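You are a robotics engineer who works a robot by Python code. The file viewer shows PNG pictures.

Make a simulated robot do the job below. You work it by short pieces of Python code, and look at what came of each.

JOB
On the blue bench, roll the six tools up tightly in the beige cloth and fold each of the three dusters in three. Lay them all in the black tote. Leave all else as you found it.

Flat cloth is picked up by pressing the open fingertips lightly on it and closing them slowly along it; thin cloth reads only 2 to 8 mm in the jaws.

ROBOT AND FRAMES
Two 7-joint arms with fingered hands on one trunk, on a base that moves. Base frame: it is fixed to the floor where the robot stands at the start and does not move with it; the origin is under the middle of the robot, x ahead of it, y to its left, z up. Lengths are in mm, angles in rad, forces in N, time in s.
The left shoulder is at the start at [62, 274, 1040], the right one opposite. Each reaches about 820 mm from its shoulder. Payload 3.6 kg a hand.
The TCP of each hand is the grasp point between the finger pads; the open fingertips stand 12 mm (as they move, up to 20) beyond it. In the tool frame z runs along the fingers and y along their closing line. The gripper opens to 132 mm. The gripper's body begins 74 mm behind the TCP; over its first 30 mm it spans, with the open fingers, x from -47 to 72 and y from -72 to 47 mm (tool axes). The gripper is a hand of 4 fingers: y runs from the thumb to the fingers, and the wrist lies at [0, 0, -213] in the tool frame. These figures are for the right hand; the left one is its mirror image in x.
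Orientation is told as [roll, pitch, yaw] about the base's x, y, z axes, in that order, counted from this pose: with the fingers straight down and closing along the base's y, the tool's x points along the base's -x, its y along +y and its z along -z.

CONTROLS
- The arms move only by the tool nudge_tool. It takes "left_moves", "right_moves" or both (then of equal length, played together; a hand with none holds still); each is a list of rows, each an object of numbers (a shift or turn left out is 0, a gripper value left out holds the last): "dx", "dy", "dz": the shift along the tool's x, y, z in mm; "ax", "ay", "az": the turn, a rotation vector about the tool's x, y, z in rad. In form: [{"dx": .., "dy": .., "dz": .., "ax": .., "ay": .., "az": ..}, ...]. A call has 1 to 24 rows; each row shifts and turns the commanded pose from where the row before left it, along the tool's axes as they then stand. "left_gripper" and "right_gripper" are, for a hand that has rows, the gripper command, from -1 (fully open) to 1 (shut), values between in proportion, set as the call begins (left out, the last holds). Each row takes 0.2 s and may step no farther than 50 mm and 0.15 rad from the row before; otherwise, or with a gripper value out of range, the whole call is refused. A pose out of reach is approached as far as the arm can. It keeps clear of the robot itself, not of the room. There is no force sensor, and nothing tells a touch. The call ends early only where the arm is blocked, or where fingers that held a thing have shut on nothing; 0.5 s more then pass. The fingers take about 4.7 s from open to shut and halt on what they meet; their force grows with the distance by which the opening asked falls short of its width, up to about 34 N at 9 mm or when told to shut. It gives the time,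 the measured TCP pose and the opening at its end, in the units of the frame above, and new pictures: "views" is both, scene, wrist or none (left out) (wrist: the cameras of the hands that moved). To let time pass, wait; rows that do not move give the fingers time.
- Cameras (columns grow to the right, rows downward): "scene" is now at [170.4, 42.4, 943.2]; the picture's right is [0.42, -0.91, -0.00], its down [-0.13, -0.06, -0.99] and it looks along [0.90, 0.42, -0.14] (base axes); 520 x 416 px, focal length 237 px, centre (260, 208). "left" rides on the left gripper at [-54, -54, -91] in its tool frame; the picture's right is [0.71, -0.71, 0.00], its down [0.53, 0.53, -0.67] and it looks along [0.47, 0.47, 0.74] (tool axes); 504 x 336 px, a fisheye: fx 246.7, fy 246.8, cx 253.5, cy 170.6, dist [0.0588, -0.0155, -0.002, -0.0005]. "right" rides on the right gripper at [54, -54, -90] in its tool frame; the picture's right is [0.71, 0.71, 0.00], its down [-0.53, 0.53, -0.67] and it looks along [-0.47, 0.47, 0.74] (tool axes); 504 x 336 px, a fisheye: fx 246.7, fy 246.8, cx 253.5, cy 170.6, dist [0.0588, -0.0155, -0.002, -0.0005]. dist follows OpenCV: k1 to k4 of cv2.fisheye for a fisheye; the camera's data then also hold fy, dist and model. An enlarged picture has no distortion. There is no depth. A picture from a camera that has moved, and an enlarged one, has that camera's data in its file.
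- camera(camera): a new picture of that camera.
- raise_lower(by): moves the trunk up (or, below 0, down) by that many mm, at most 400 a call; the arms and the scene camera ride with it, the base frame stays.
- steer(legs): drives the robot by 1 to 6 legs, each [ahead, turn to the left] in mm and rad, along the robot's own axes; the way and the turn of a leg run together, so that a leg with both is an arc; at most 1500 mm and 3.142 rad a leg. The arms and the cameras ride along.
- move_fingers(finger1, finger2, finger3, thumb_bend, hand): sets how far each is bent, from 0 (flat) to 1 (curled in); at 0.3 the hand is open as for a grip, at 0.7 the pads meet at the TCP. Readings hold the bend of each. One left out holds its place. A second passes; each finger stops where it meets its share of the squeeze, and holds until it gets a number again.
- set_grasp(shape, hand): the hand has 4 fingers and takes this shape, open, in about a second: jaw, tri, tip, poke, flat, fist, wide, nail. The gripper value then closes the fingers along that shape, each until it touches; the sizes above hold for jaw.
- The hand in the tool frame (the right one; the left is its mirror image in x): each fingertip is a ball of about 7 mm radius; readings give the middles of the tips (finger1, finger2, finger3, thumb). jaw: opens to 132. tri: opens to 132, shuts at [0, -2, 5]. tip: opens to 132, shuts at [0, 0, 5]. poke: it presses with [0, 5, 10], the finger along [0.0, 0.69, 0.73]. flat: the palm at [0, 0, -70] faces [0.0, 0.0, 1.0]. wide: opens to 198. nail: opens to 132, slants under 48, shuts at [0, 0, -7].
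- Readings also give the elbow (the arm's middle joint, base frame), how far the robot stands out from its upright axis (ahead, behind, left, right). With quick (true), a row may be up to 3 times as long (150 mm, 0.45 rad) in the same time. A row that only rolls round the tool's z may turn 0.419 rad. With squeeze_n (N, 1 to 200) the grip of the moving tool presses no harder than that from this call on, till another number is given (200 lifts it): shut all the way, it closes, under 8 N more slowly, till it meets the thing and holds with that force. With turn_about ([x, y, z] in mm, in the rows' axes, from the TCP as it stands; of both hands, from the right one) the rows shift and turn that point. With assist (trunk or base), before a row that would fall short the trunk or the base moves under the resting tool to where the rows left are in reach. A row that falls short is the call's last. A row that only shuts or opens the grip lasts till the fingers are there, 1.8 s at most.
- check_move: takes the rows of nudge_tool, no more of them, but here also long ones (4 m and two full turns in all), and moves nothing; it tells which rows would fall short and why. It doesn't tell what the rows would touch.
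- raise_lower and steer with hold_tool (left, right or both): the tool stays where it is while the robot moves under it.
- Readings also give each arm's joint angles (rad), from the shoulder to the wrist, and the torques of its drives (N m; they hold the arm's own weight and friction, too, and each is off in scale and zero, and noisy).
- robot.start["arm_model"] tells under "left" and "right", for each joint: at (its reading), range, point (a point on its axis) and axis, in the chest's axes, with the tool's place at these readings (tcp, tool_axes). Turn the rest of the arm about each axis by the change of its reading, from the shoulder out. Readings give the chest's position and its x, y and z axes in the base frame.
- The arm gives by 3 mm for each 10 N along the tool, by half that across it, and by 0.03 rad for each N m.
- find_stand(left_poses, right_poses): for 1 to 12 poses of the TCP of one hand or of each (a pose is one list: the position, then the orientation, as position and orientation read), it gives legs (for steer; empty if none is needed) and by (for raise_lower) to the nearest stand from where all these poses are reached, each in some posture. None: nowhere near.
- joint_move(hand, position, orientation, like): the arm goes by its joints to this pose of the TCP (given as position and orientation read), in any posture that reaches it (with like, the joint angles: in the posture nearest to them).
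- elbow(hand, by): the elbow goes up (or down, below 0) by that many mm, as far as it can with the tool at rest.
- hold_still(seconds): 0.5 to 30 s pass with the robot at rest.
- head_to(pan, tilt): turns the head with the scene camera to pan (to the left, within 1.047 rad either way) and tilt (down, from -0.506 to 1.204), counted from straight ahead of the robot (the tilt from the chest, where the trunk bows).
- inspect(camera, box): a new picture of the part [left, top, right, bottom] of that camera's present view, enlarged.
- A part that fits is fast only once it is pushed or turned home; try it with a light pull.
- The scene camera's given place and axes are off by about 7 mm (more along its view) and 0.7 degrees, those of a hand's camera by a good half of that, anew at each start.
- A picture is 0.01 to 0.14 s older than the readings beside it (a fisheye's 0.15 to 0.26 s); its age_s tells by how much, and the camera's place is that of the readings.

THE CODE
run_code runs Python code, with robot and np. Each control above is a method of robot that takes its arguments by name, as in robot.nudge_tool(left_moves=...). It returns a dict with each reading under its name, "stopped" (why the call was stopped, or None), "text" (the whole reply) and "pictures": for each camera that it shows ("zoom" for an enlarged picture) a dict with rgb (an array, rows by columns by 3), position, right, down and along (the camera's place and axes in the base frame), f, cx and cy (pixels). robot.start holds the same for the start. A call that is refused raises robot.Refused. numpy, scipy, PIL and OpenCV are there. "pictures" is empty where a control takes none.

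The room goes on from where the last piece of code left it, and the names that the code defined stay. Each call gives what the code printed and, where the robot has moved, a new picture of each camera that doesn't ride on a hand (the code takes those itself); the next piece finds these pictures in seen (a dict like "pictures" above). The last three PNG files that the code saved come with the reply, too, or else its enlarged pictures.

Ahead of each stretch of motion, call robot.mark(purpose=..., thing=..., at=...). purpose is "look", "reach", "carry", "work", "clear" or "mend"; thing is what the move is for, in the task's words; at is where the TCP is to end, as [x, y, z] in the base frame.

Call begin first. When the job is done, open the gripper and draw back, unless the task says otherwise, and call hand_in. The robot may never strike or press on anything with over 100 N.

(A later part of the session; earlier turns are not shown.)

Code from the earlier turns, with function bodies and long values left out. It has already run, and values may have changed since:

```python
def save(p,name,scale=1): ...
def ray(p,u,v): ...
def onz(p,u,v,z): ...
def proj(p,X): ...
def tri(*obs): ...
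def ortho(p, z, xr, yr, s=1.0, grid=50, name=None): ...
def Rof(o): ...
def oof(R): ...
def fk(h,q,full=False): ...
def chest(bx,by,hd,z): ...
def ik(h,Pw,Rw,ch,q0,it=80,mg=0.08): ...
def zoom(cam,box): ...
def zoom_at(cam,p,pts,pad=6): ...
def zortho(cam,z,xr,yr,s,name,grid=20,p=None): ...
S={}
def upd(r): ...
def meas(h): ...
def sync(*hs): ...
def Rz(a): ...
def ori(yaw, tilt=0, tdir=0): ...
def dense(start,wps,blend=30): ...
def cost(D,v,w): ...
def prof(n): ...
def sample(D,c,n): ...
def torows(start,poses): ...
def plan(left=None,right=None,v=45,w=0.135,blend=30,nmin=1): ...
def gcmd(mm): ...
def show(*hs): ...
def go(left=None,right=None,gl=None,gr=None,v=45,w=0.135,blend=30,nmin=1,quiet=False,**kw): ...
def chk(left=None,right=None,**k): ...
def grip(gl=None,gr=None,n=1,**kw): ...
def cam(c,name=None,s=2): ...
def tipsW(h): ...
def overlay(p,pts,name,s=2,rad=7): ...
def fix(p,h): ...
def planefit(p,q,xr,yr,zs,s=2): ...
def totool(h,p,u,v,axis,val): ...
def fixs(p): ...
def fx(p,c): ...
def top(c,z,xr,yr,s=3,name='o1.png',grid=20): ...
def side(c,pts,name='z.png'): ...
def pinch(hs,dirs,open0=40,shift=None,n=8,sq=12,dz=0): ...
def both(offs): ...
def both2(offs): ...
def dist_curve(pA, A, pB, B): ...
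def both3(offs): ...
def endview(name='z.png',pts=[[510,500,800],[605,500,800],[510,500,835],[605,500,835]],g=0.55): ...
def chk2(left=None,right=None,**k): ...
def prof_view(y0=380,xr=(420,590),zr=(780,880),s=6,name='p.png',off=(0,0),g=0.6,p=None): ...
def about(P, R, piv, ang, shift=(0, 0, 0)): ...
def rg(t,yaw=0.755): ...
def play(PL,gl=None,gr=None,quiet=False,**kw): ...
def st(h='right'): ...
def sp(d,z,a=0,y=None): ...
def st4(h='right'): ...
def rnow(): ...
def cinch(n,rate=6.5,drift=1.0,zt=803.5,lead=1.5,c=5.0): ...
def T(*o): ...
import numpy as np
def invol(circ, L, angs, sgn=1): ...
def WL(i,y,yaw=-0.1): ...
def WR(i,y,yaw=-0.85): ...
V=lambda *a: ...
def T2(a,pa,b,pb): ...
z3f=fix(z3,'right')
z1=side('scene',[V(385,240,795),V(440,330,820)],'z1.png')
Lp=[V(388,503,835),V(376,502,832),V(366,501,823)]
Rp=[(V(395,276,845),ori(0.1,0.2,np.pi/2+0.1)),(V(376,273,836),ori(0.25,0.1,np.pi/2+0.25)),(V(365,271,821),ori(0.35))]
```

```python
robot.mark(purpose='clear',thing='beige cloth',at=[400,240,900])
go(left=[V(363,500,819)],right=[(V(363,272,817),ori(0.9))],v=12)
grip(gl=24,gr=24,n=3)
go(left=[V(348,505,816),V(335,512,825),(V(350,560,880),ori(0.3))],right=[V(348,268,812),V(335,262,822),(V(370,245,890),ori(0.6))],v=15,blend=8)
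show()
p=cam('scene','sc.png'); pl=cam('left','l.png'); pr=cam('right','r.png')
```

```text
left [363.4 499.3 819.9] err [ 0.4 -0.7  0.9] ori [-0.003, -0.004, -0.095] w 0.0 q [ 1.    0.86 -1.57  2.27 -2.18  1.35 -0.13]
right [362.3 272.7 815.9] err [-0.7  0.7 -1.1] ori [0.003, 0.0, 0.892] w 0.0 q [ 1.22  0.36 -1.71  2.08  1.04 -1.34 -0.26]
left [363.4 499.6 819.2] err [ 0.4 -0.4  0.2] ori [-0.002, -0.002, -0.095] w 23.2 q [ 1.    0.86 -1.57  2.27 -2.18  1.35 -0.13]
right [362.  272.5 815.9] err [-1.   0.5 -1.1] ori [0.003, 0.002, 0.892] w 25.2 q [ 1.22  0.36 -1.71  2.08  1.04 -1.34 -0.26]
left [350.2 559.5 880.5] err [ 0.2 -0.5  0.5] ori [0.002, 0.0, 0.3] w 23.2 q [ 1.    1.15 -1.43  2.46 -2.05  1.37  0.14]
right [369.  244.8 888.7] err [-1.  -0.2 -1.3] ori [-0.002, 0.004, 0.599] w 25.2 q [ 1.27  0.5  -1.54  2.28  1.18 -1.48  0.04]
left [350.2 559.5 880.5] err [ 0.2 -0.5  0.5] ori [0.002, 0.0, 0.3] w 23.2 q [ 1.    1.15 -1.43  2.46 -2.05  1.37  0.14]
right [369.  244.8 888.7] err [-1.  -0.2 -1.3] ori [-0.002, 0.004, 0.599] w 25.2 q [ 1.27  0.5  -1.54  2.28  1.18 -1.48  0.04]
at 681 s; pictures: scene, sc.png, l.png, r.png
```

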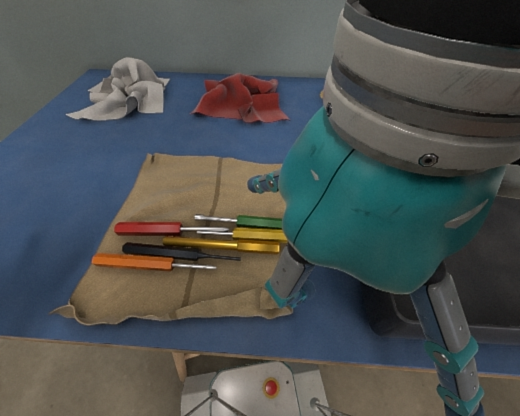

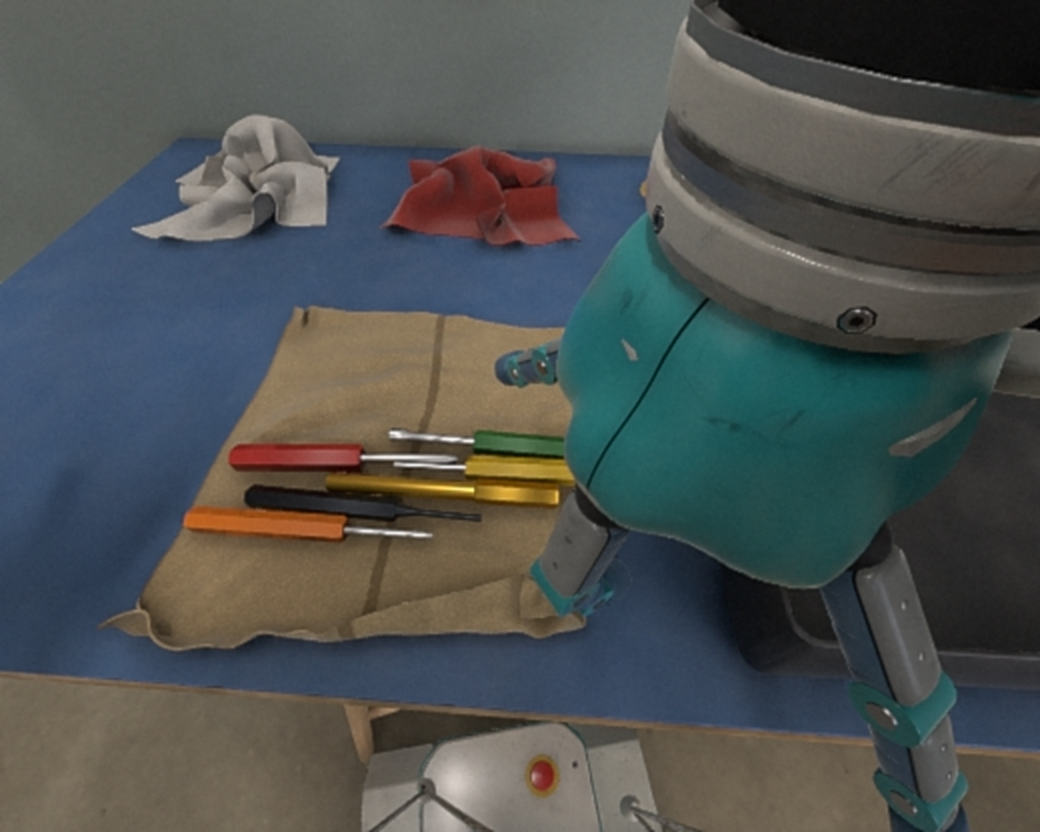

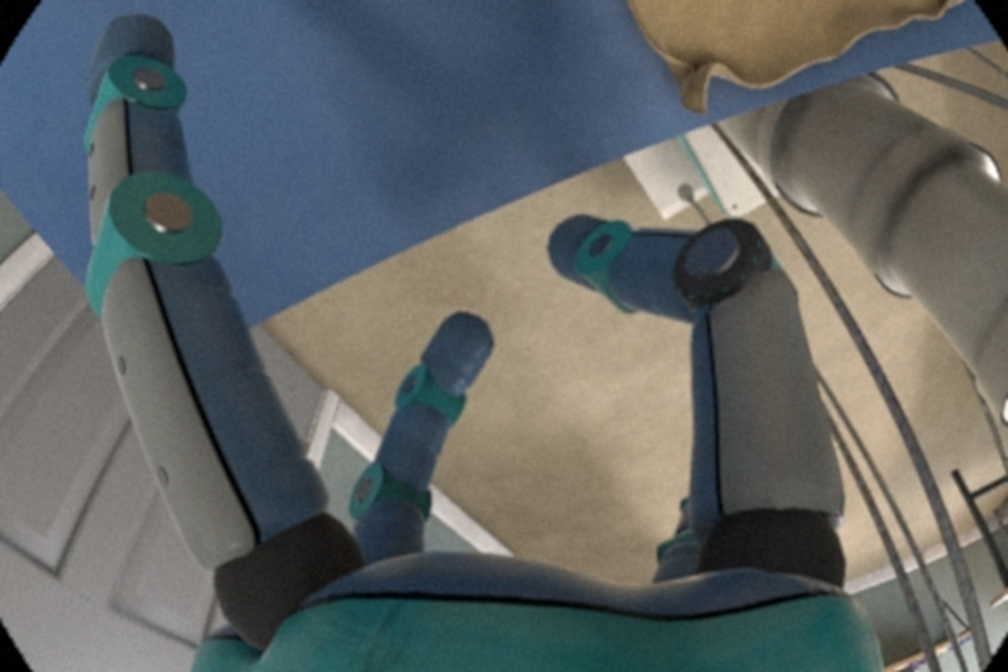

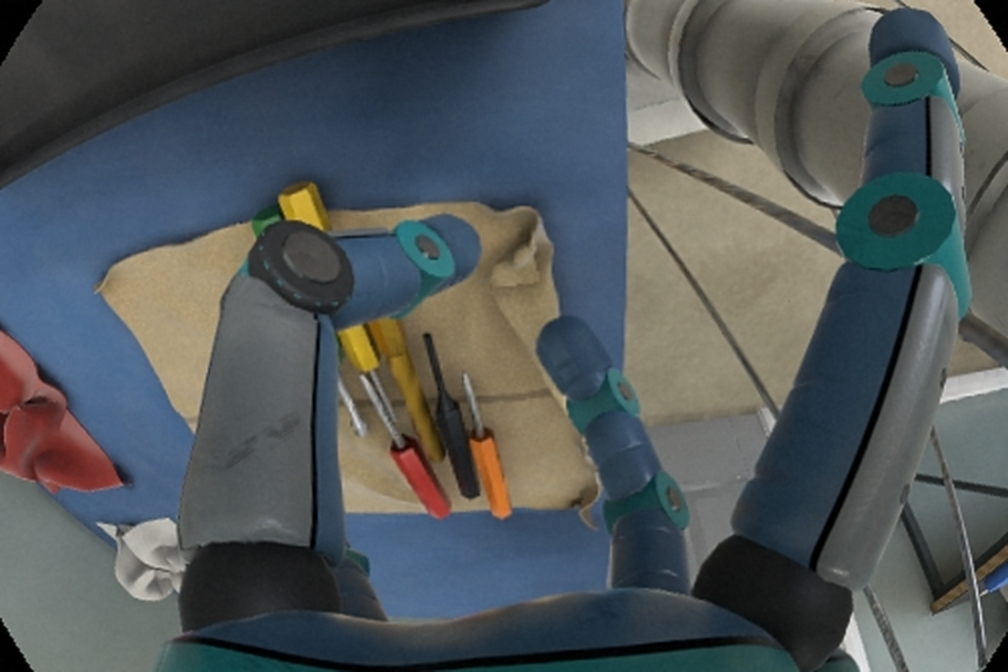

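```python
top('right',804,(320,660),(210,540),3,'top_r.png',20)
top('scene',808,(320,660),(210,540),3,'top_s.png',20)
z2=side('right',[V(335,245,795),V(395,330,820)],'z2.png'); z2f=fix(z2,'right')
```

```text
at 681 s; pictures: top_r.png, top_s.png, z2.png
```

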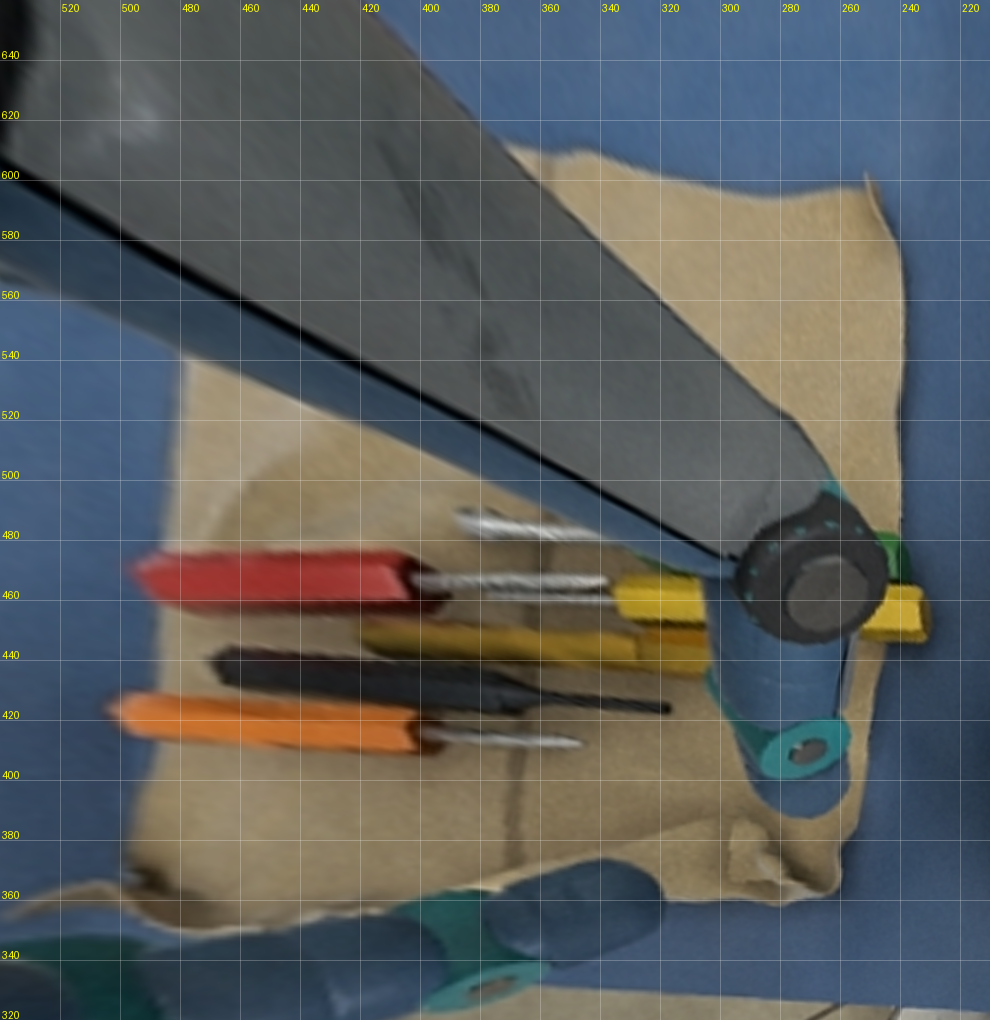

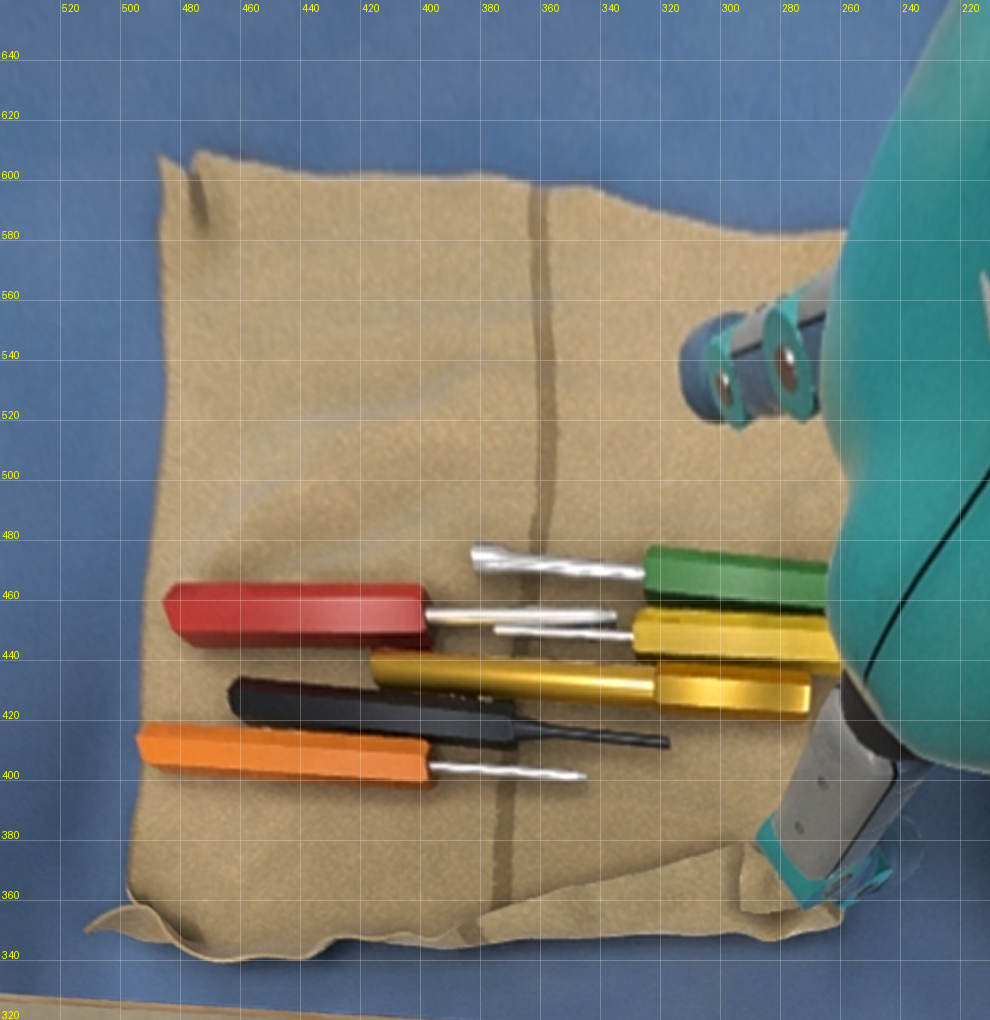

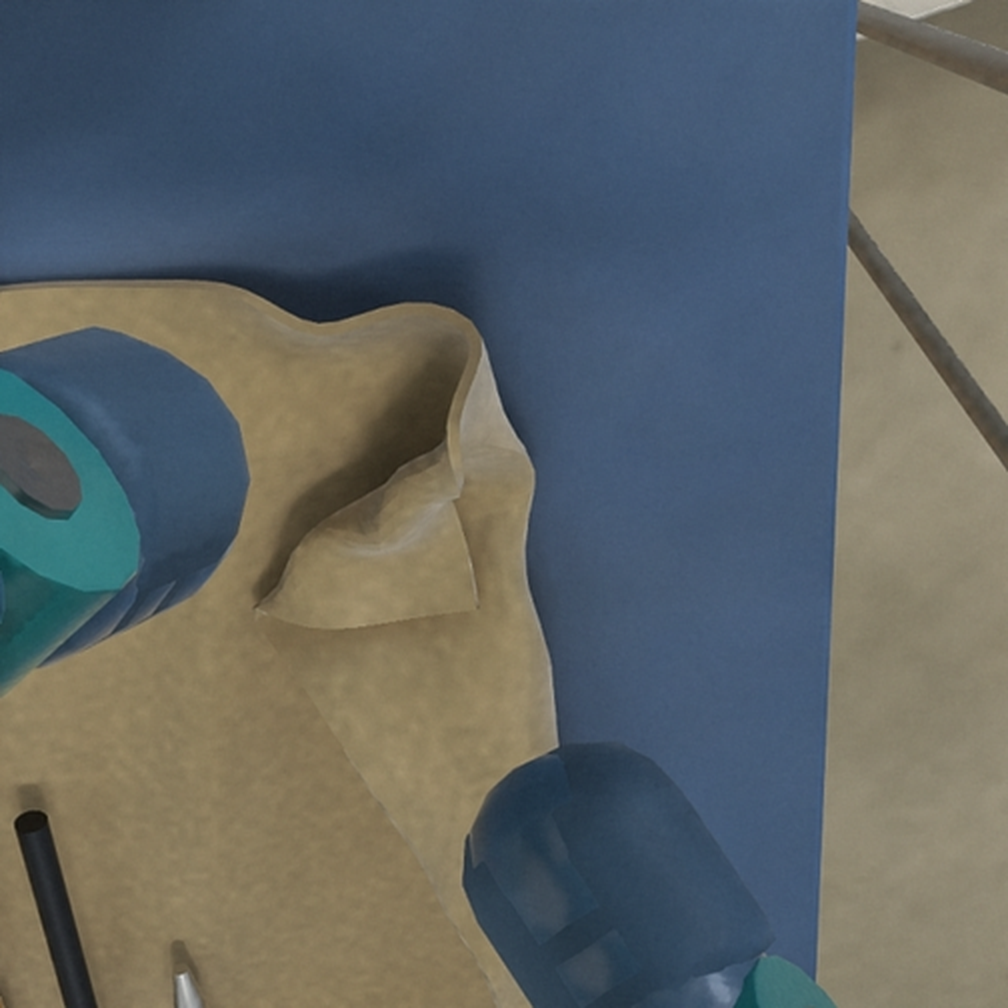

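```python
robot.mark(purpose='mend',thing='tools',at=[486,355,811])
upd(robot.set_grasp(shape='jaw',hand='right'))
go(right=[(V(450,320,885),ori(0.716)),(V(486,355,850),ori(0.716))],gr=22,v=25)
grip(gr=22,n=2)
show(); print(tipsW('right'))
top('right',805,(400,540),(220,500),4,'top_r.png',20)
p=cam('scene','sc.png')
```

```text
right [485.3 355.  848.5] err [-0.7  0.  -1.5] ori [-0.004, 0.002, 0.712] w 25.0 q [ 1.32  0.26 -1.51  1.58  1.3  -1.35 -0.52]
right [485.  355.  848.7] err [-1.   0.  -1.3] ori [-0.004, 0.0, 0.712] w 22.4 q [ 1.32  0.26 -1.51  1.58  1.29 -1.35 -0.52]
left [350.4 559.5 880.3] err [ 0.4 -0.5  0.3] ori [0.002, 0.0, 0.299] w 23.2 q [ 1.    1.15 -1.43  2.46 -2.05  1.37  0.14]
right [485.  355.  848.7] err [-1.   0.  -1.3] ori [-0.004, 0.0, 0.712] w 22.4 q [ 1.32  0.26 -1.51  1.58  1.29 -1.35 -0.52]
[[471.71  343.767 843.499]
 [474.121 367.912 844.232]
 [498.249 367.199 843.498]
 [497.088 340.84  844.374]]
at 685 s; pictures: scene, top_r.png, sc.png
```

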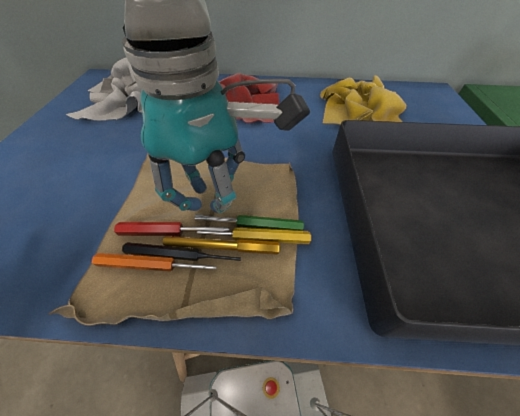

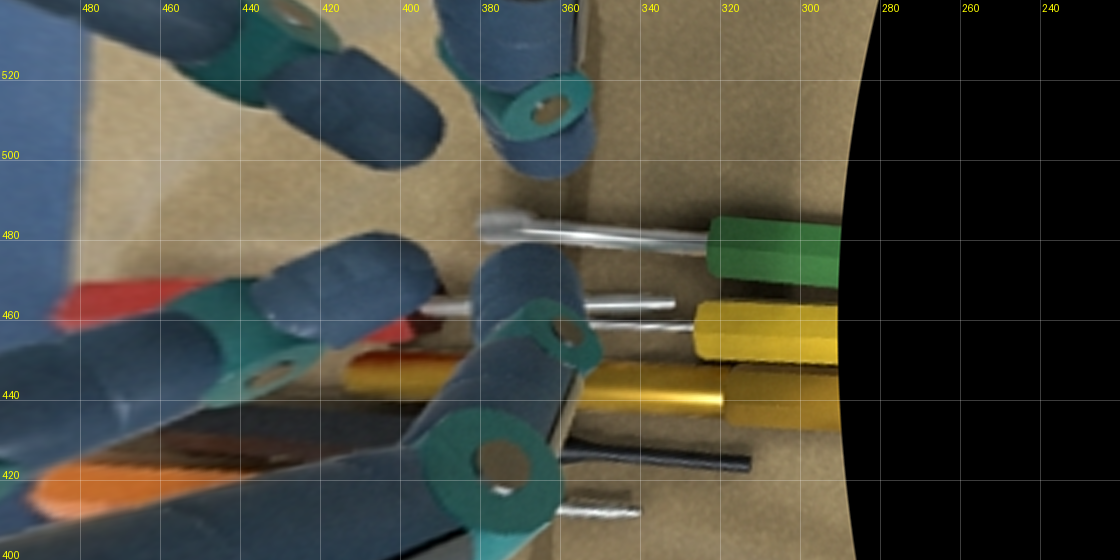

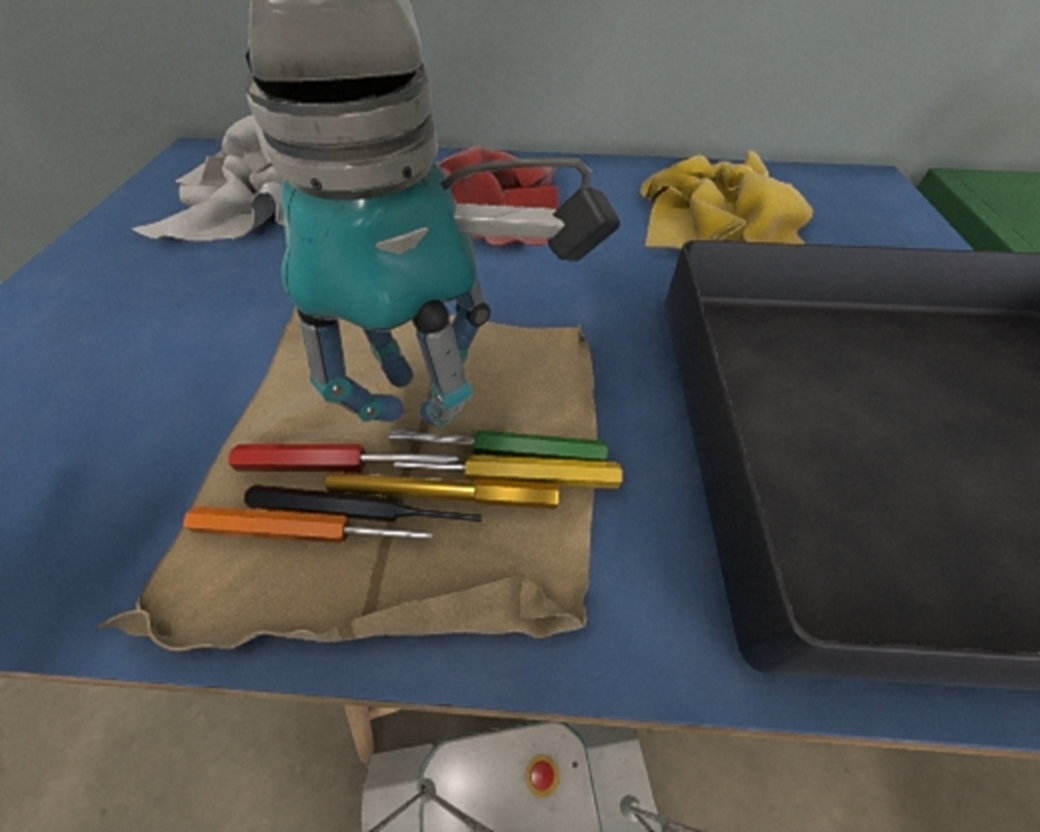

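```python
go(right=[V(486,355,825),V(487,355,810.5)],v=12,blend=0)
grip(gr=0,n=4,squeeze_n=20)
go(right=[V(489,355,822),V(505,372,835)],v=12)
show(); print(tipsW('right'))
p=cam('scene','sc.png')
top('right',805,(400,560),(220,500),4,'top_r.png',20)
```

```text
right [486.6 354.3 810. ] err [-0.4 -0.7 -0.5] ori [-0.004, 0.0, 0.714] w 22.6 q [ 1.27  0.22 -1.56  1.5   1.25 -1.28 -0.55]
right [485.7 355.2 811.2] err [-1.3  0.2  0.7] ori [-0.004, 0.0, 0.714] w 9.0 q [ 1.27  0.22 -1.56  1.5   1.26 -1.28 -0.55]
right [504.2 371.4 834.3] err [-0.8 -0.6 -0.7] ori [-0.005, -0.002, 0.714] w 8.8 q [ 1.32  0.2  -1.52  1.43  1.31 -1.32 -0.61]
left [350.4 559.5 880.3] err [ 0.4 -0.5  0.3] ori [0.002, 0.0, 0.299] w 23.2 q [ 1.    1.15 -1.43  2.46 -2.05  1.37  0.14]
right [504.2 371.4 834.3] err [-0.8 -0.6 -0.7] ori [-0.005, -0.002, 0.714] w 8.8 q [ 1.32  0.2  -1.52  1.43  1.31 -1.32 -0.61]
[[497.196 365.297 829.081]
 [497.175 378.911 829.548]
 [511.975 377.711 829.822]
 [509.707 365.822 829.94 ]]
at 690 s; pictures: scene, sc.png, top_r.png
```

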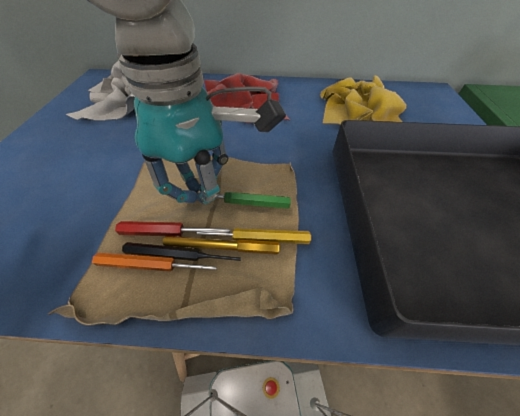

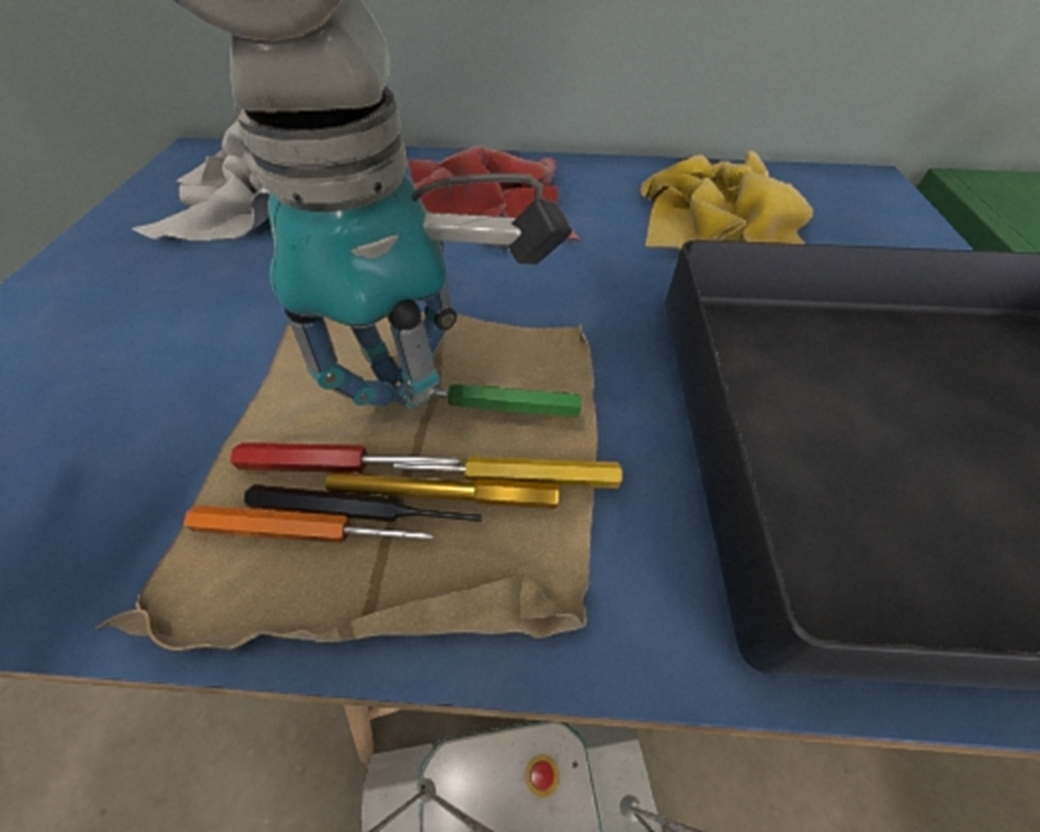

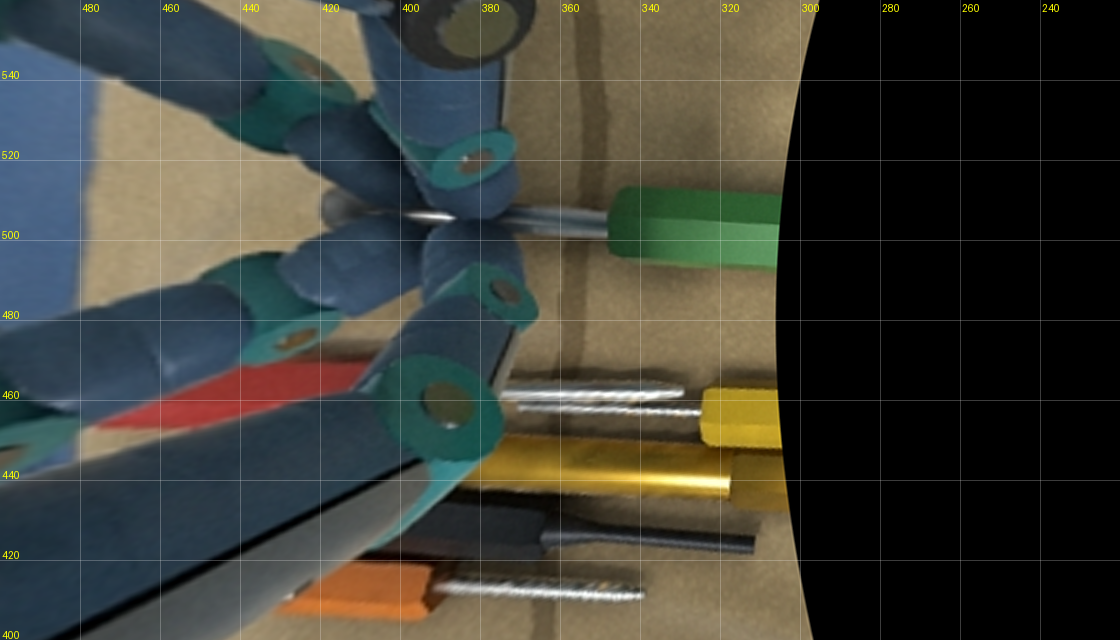

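```python
robot.mark(purpose='mend',thing='green tool',at=[535,408,812])
go(right=[V(533,405,830),V(535,408,812.5)],v=15,blend=8)
grip(gr=24,n=2)
go(right=[V(535,408,835),(V(490,450,850),ori(0.77)),(V(469,462,848),ori(0.775))],gr=34,v=25,blend=12)
show(); print(tipsW('right'))
p=cam('scene','sc.png')
top('right',805,(400,560),(360,520),5,'top_r.png',20)
top('scene',808,(390,560),(220,520),3.3,'top_s.png',20)
```

```text
right [534.4 408.1 812.3] err [-0.6  0.1 -0.2] ori [-0.007, 0.0, 0.714] w 9.6 q [ 1.31  0.03 -1.5   1.08  1.33 -1.28 -0.8 ]
right [534.7 408.1 811.6] err [-0.3  0.1 -0.9] ori [-0.007, -0.002, 0.714] w 24.0 q [ 1.31  0.04 -1.5   1.08  1.33 -1.28 -0.8 ]
right [468.1 462.1 847.3] err [-0.9  0.1 -0.7] ori [0.0, 0.003, 0.768] w 32.8 q [ 1.39 -0.1  -1.48  1.11  1.36 -1.34 -0.68]
left [350.4 559.4 880.3] err [ 0.4 -0.6  0.3] ori [0.002, 0.0, 0.299] w 23.2 q [ 1.    1.15 -1.43  2.46 -2.05  1.37  0.14]
right [468.1 462.1 847.3] err [-0.9  0.1 -0.7] ori [0.0, 0.003, 0.768] w 32.8 q [ 1.39 -0.1  -1.48  1.11  1.36 -1.34 -0.68]
[[450.538 445.138 842.073]
 [452.18  478.7   841.   ]
 [485.285 479.114 840.827]
 [484.763 444.966 841.5  ]]
at 695 s; pictures: scene, sc.png, top_r.png, top_s.png
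```

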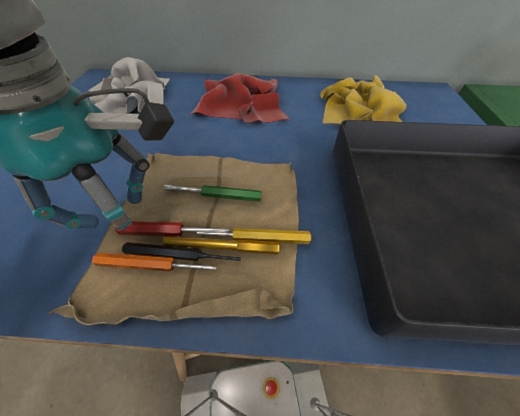

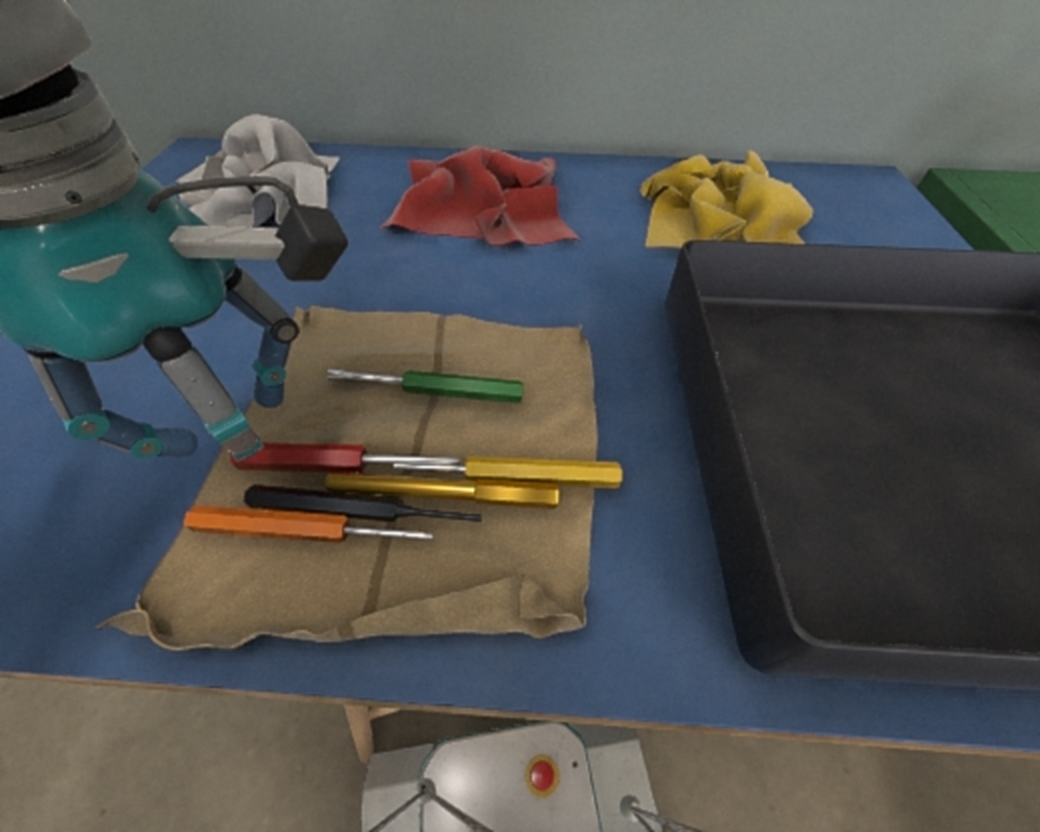

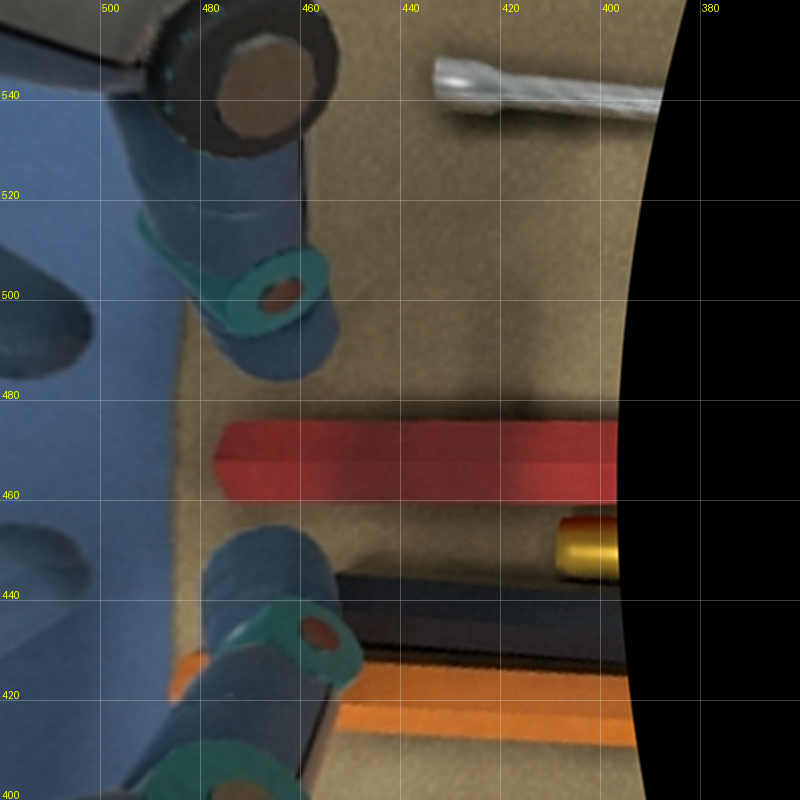

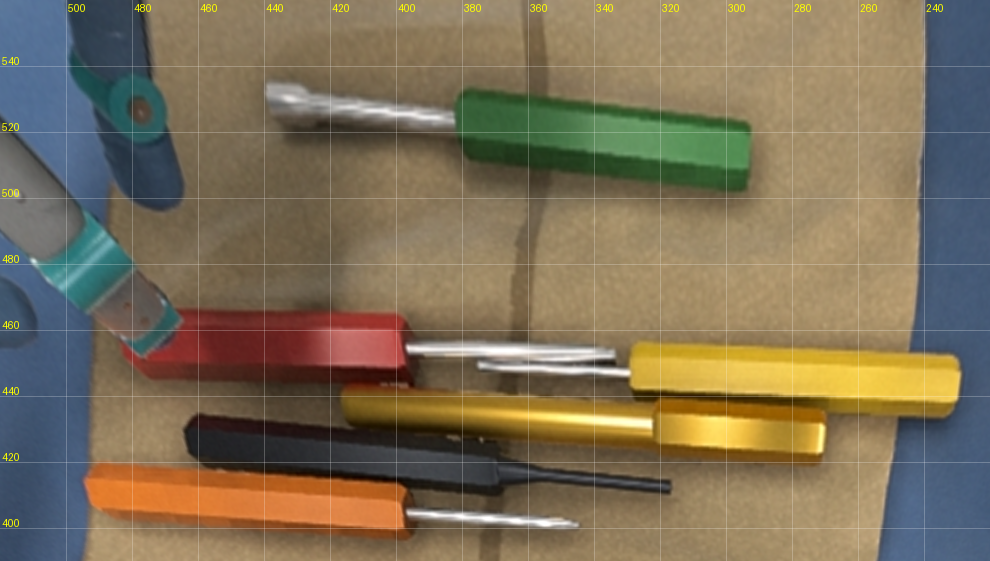

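```python
robot.mark(purpose='mend',thing='red tool',at=[485,408,812])
go(right=[V(469.5,446,828),V(469.5,445,810.5)],v=15,blend=6)
show()
grip(gr=0,n=4,squeeze_n=20)
go(right=[V(470,445,818),(V(482,440,824),ori(0.75))],v=10,blend=4)
show(); print(tipsW('right'))
top('scene',808,(390,560),(220,520),3.3,'top_s.png',20)
```

```text
right [469.3 444.8 810.3] err [-0.2 -0.2 -0.2] ori [0.0, 0.002, 0.77] w 33.2 q [ 1.32 -0.08 -1.53  1.12  1.31 -1.29 -0.69]
left [350.3 559.4 880.4] err [ 0.3 -0.6  0.4] ori [0.002, 0.0, 0.299] w 23.2 q [ 1.    1.15 -1.43  2.46 -2.05  1.37  0.14]
right [469.3 444.8 810.3] err [-0.2 -0.2 -0.2] ori [0.0, 0.002, 0.77] w 33.2 q [ 1.32 -0.08 -1.53  1.12  1.31 -1.29 -0.69]
right [469.  444.8 809.9] err [-0.5 -0.2 -0.6] ori [0.0, 0.004, 0.77] w 6.2 q [ 1.32 -0.08 -1.53  1.12  1.31 -1.29 -0.69]
right [481.8 439.7 822.7] err [-0.2 -0.3 -1.3] ori [-0.002, 0.002, 0.747] w 2.2 q [ 1.33 -0.05 -1.51  1.14  1.32 -1.31 -0.69]
left [350.4 559.4 880.4] err [ 0.4 -0.6  0.4] ori [0.002, 0.0, 0.299] w 23.2 q [ 1.    1.15 -1.43  2.46 -2.05  1.37  0.14]
right [481.8 439.7 822.7] err [-0.2 -0.3 -1.3] ori [-0.002, 0.002, 0.747] w 2.2 q [ 1.33 -0.05 -1.51  1.14  1.32 -1.31 -0.69]
[[476.775 435.99  818.711]
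 [478.714 442.269 813.493]
 [485.079 442.172 815.593]
 [485.616 435.87  821.21 ]]
at 700 s; pictures: scene, top_s.png
```

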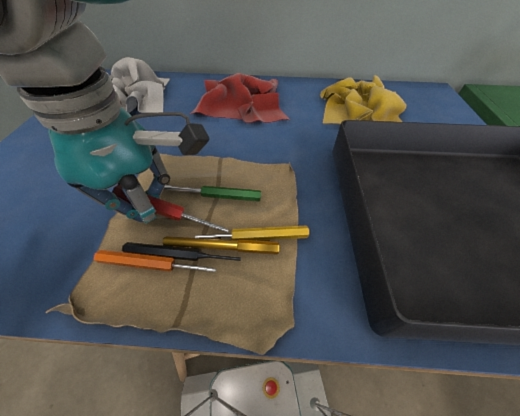

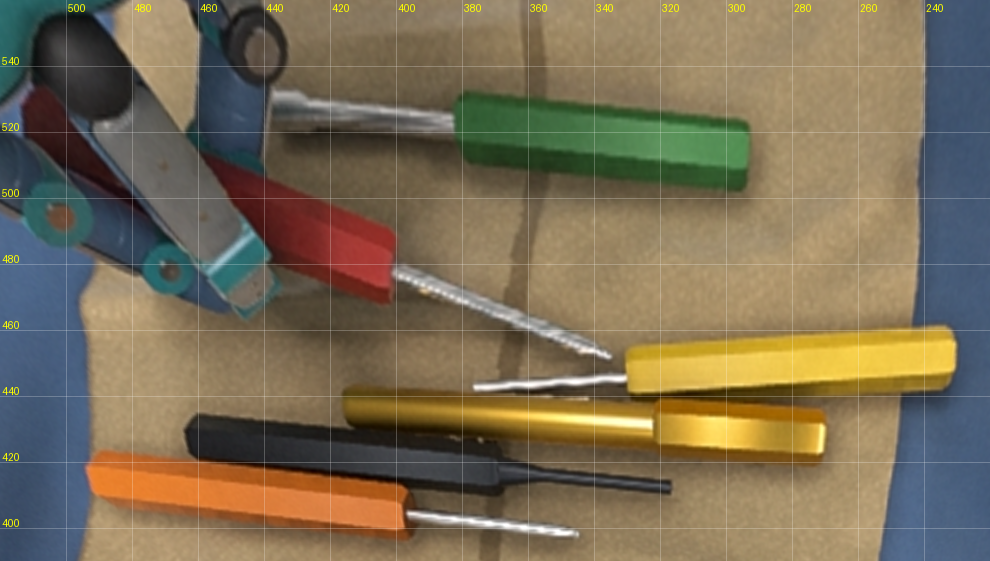

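```python
p=cam('scene','sc.png'); pr=cam('right','r.png'); pl=cam('left','l.png')
```

```text
at 700 s; pictures: sc.png, r.png, l.png
```

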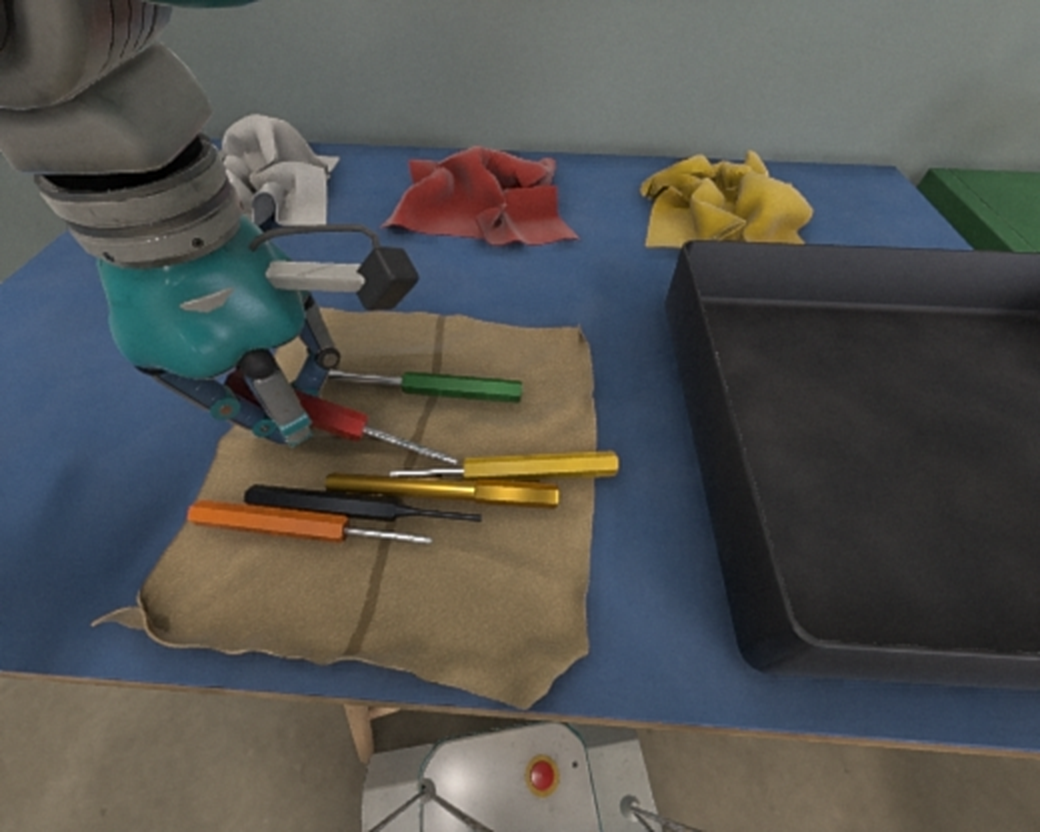

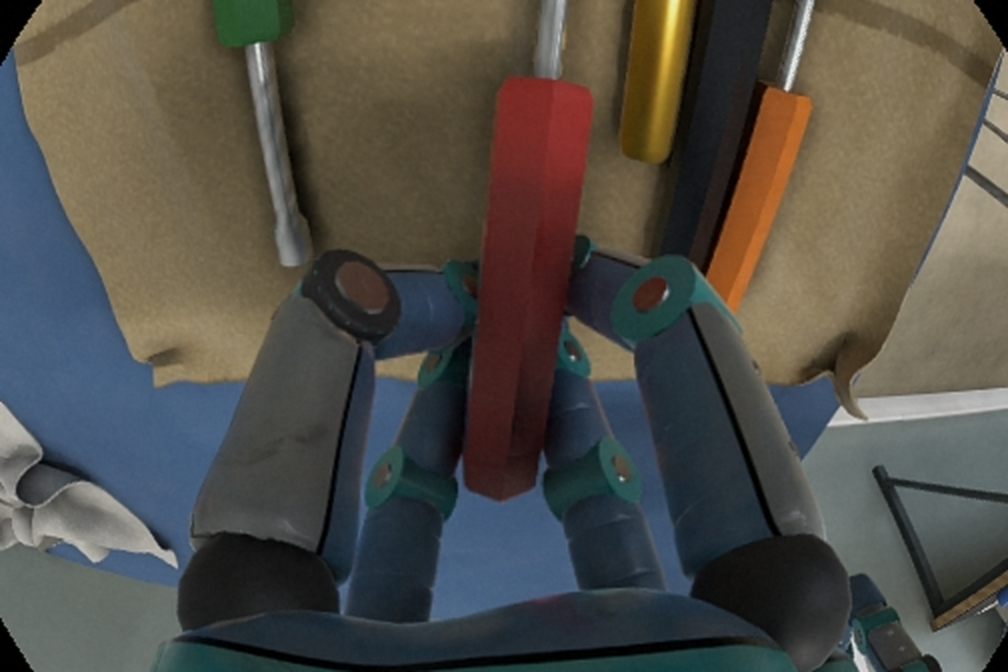

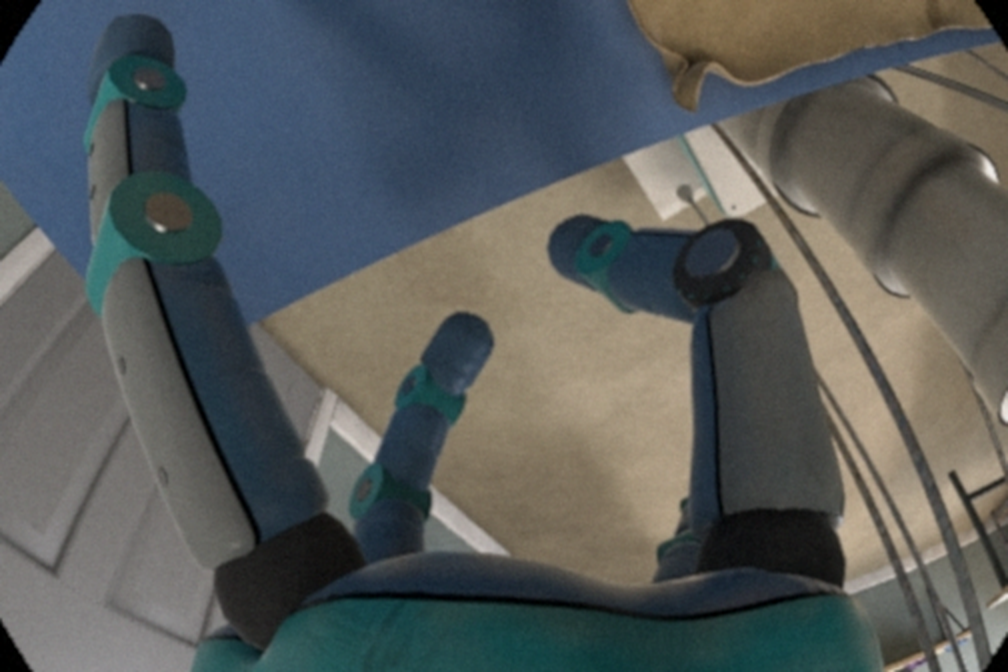

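```python
go(right=[(V(485,440,814),ori(0.62))],v=8)
grip(gr=34,n=3)
show()
top('right',805,(400,560),(340,500),5,'top_r.png',20)
top('scene',808,(390,560),(220,520),3.3,'top_s.png',20)
```

```text
right [484.3 440.  813.5] err [-0.7  0.  -0.5] ori [0.002, 0.002, 0.62] w 2.2 q [ 1.31 -0.06 -1.5   1.1   1.31 -1.3  -0.58]
right [484.4 439.9 813. ] err [-0.6 -0.1 -1. ] ori [0.002, 0.002, 0.62] w 34.8 q [ 1.31 -0.06 -1.51  1.1   1.31 -1.3  -0.58]
left [350.4 559.5 880.3] err [ 0.4 -0.5  0.3] ori [0.002, 0.0, 0.299] w 23.2 q [ 1.    1.15 -1.43  2.46 -2.05  1.37  0.14]
right [484.4 439.9 813. ] err [-0.6 -0.1 -1. ] ori [0.002, 0.002, 0.62] w 34.8 q [ 1.31 -0.06 -1.51  1.1   1.31 -1.3  -0.58]
at 702 s; pictures: scene, top_r.png, top_s.png
```

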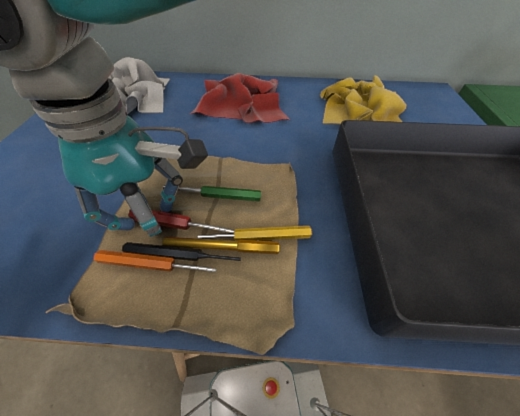

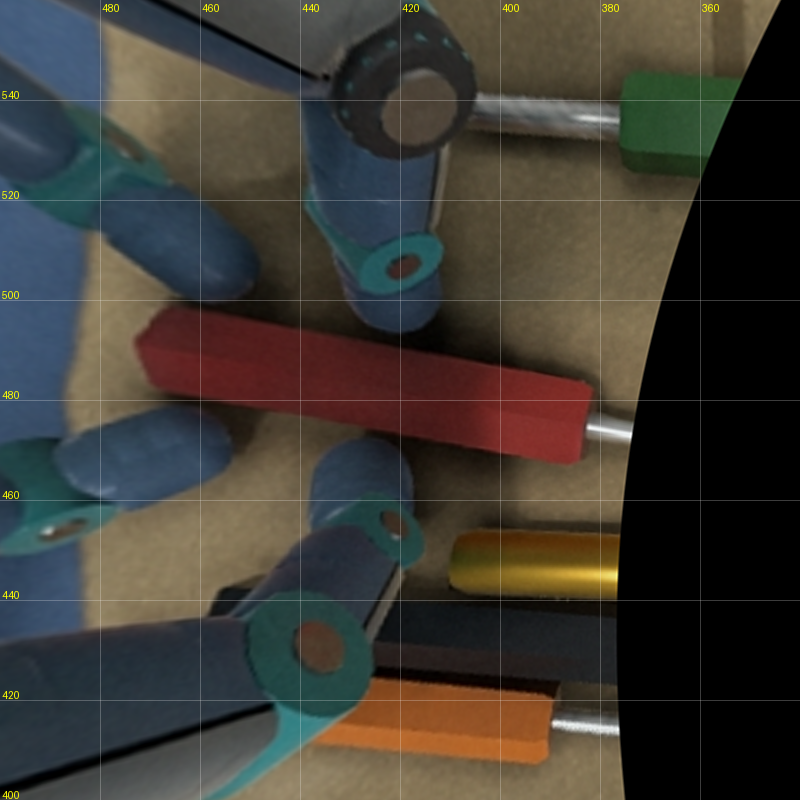

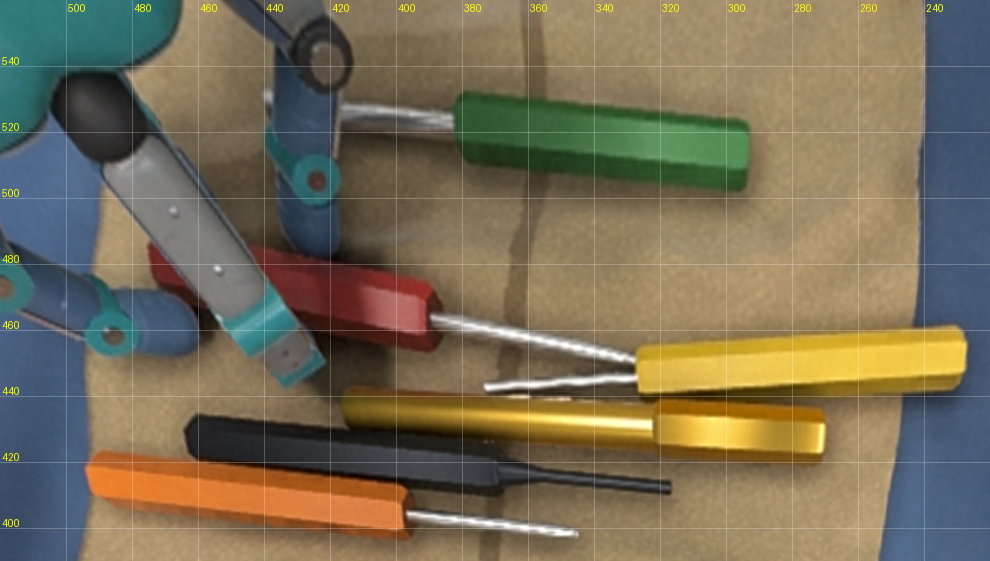

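```python
go(right=[(V(484,430,813.5),ori(0.6))],v=10)
grip(gr=0,n=4,squeeze_n=14)
go(right=[V(484,431,822)],v=8)
show(); print(tipsW('right'))
p=cam('scene','sc.png')
```

```text
right [483.6 429.5 812.7] err [-0.4 -0.5 -0.8] ori [-0.002, -0.003, 0.599] w 34.8 q [ 1.3  -0.02 -1.51  1.17  1.29 -1.3  -0.53]
right [483.2 429.9 814.1] err [-0.8 -0.1  0.6] ori [-0.002, -0.003, 0.599] w 21.6 q [ 1.31 -0.02 -1.51  1.17  1.29 -1.3  -0.53]
right [483.6 430.9 821.3] err [-0.4 -0.1 -0.7] ori [-0.002, -0.003, 0.599] w 20.0 q [ 1.32 -0.02 -1.5   1.18  1.3  -1.32 -0.52]
left [350.4 559.4 880.4] err [ 0.4 -0.6  0.4] ori [0.002, 0.0, 0.299] w 23.2 q [ 1.    1.15 -1.43  2.46 -2.05  1.37  0.14]
right [483.6 430.9 821.3] err [-0.4 -0.1 -0.7] ori [-0.002, -0.003, 0.599] w 20.0 q [ 1.32 -0.02 -1.5   1.18  1.3  -1.32 -0.52]
[[471.253 422.582 817.155]
 [475.069 443.953 816.67 ]
 [496.581 440.113 816.347]
 [492.861 417.355 817.433]]
at 706 s; pictures: scene, sc.png
```

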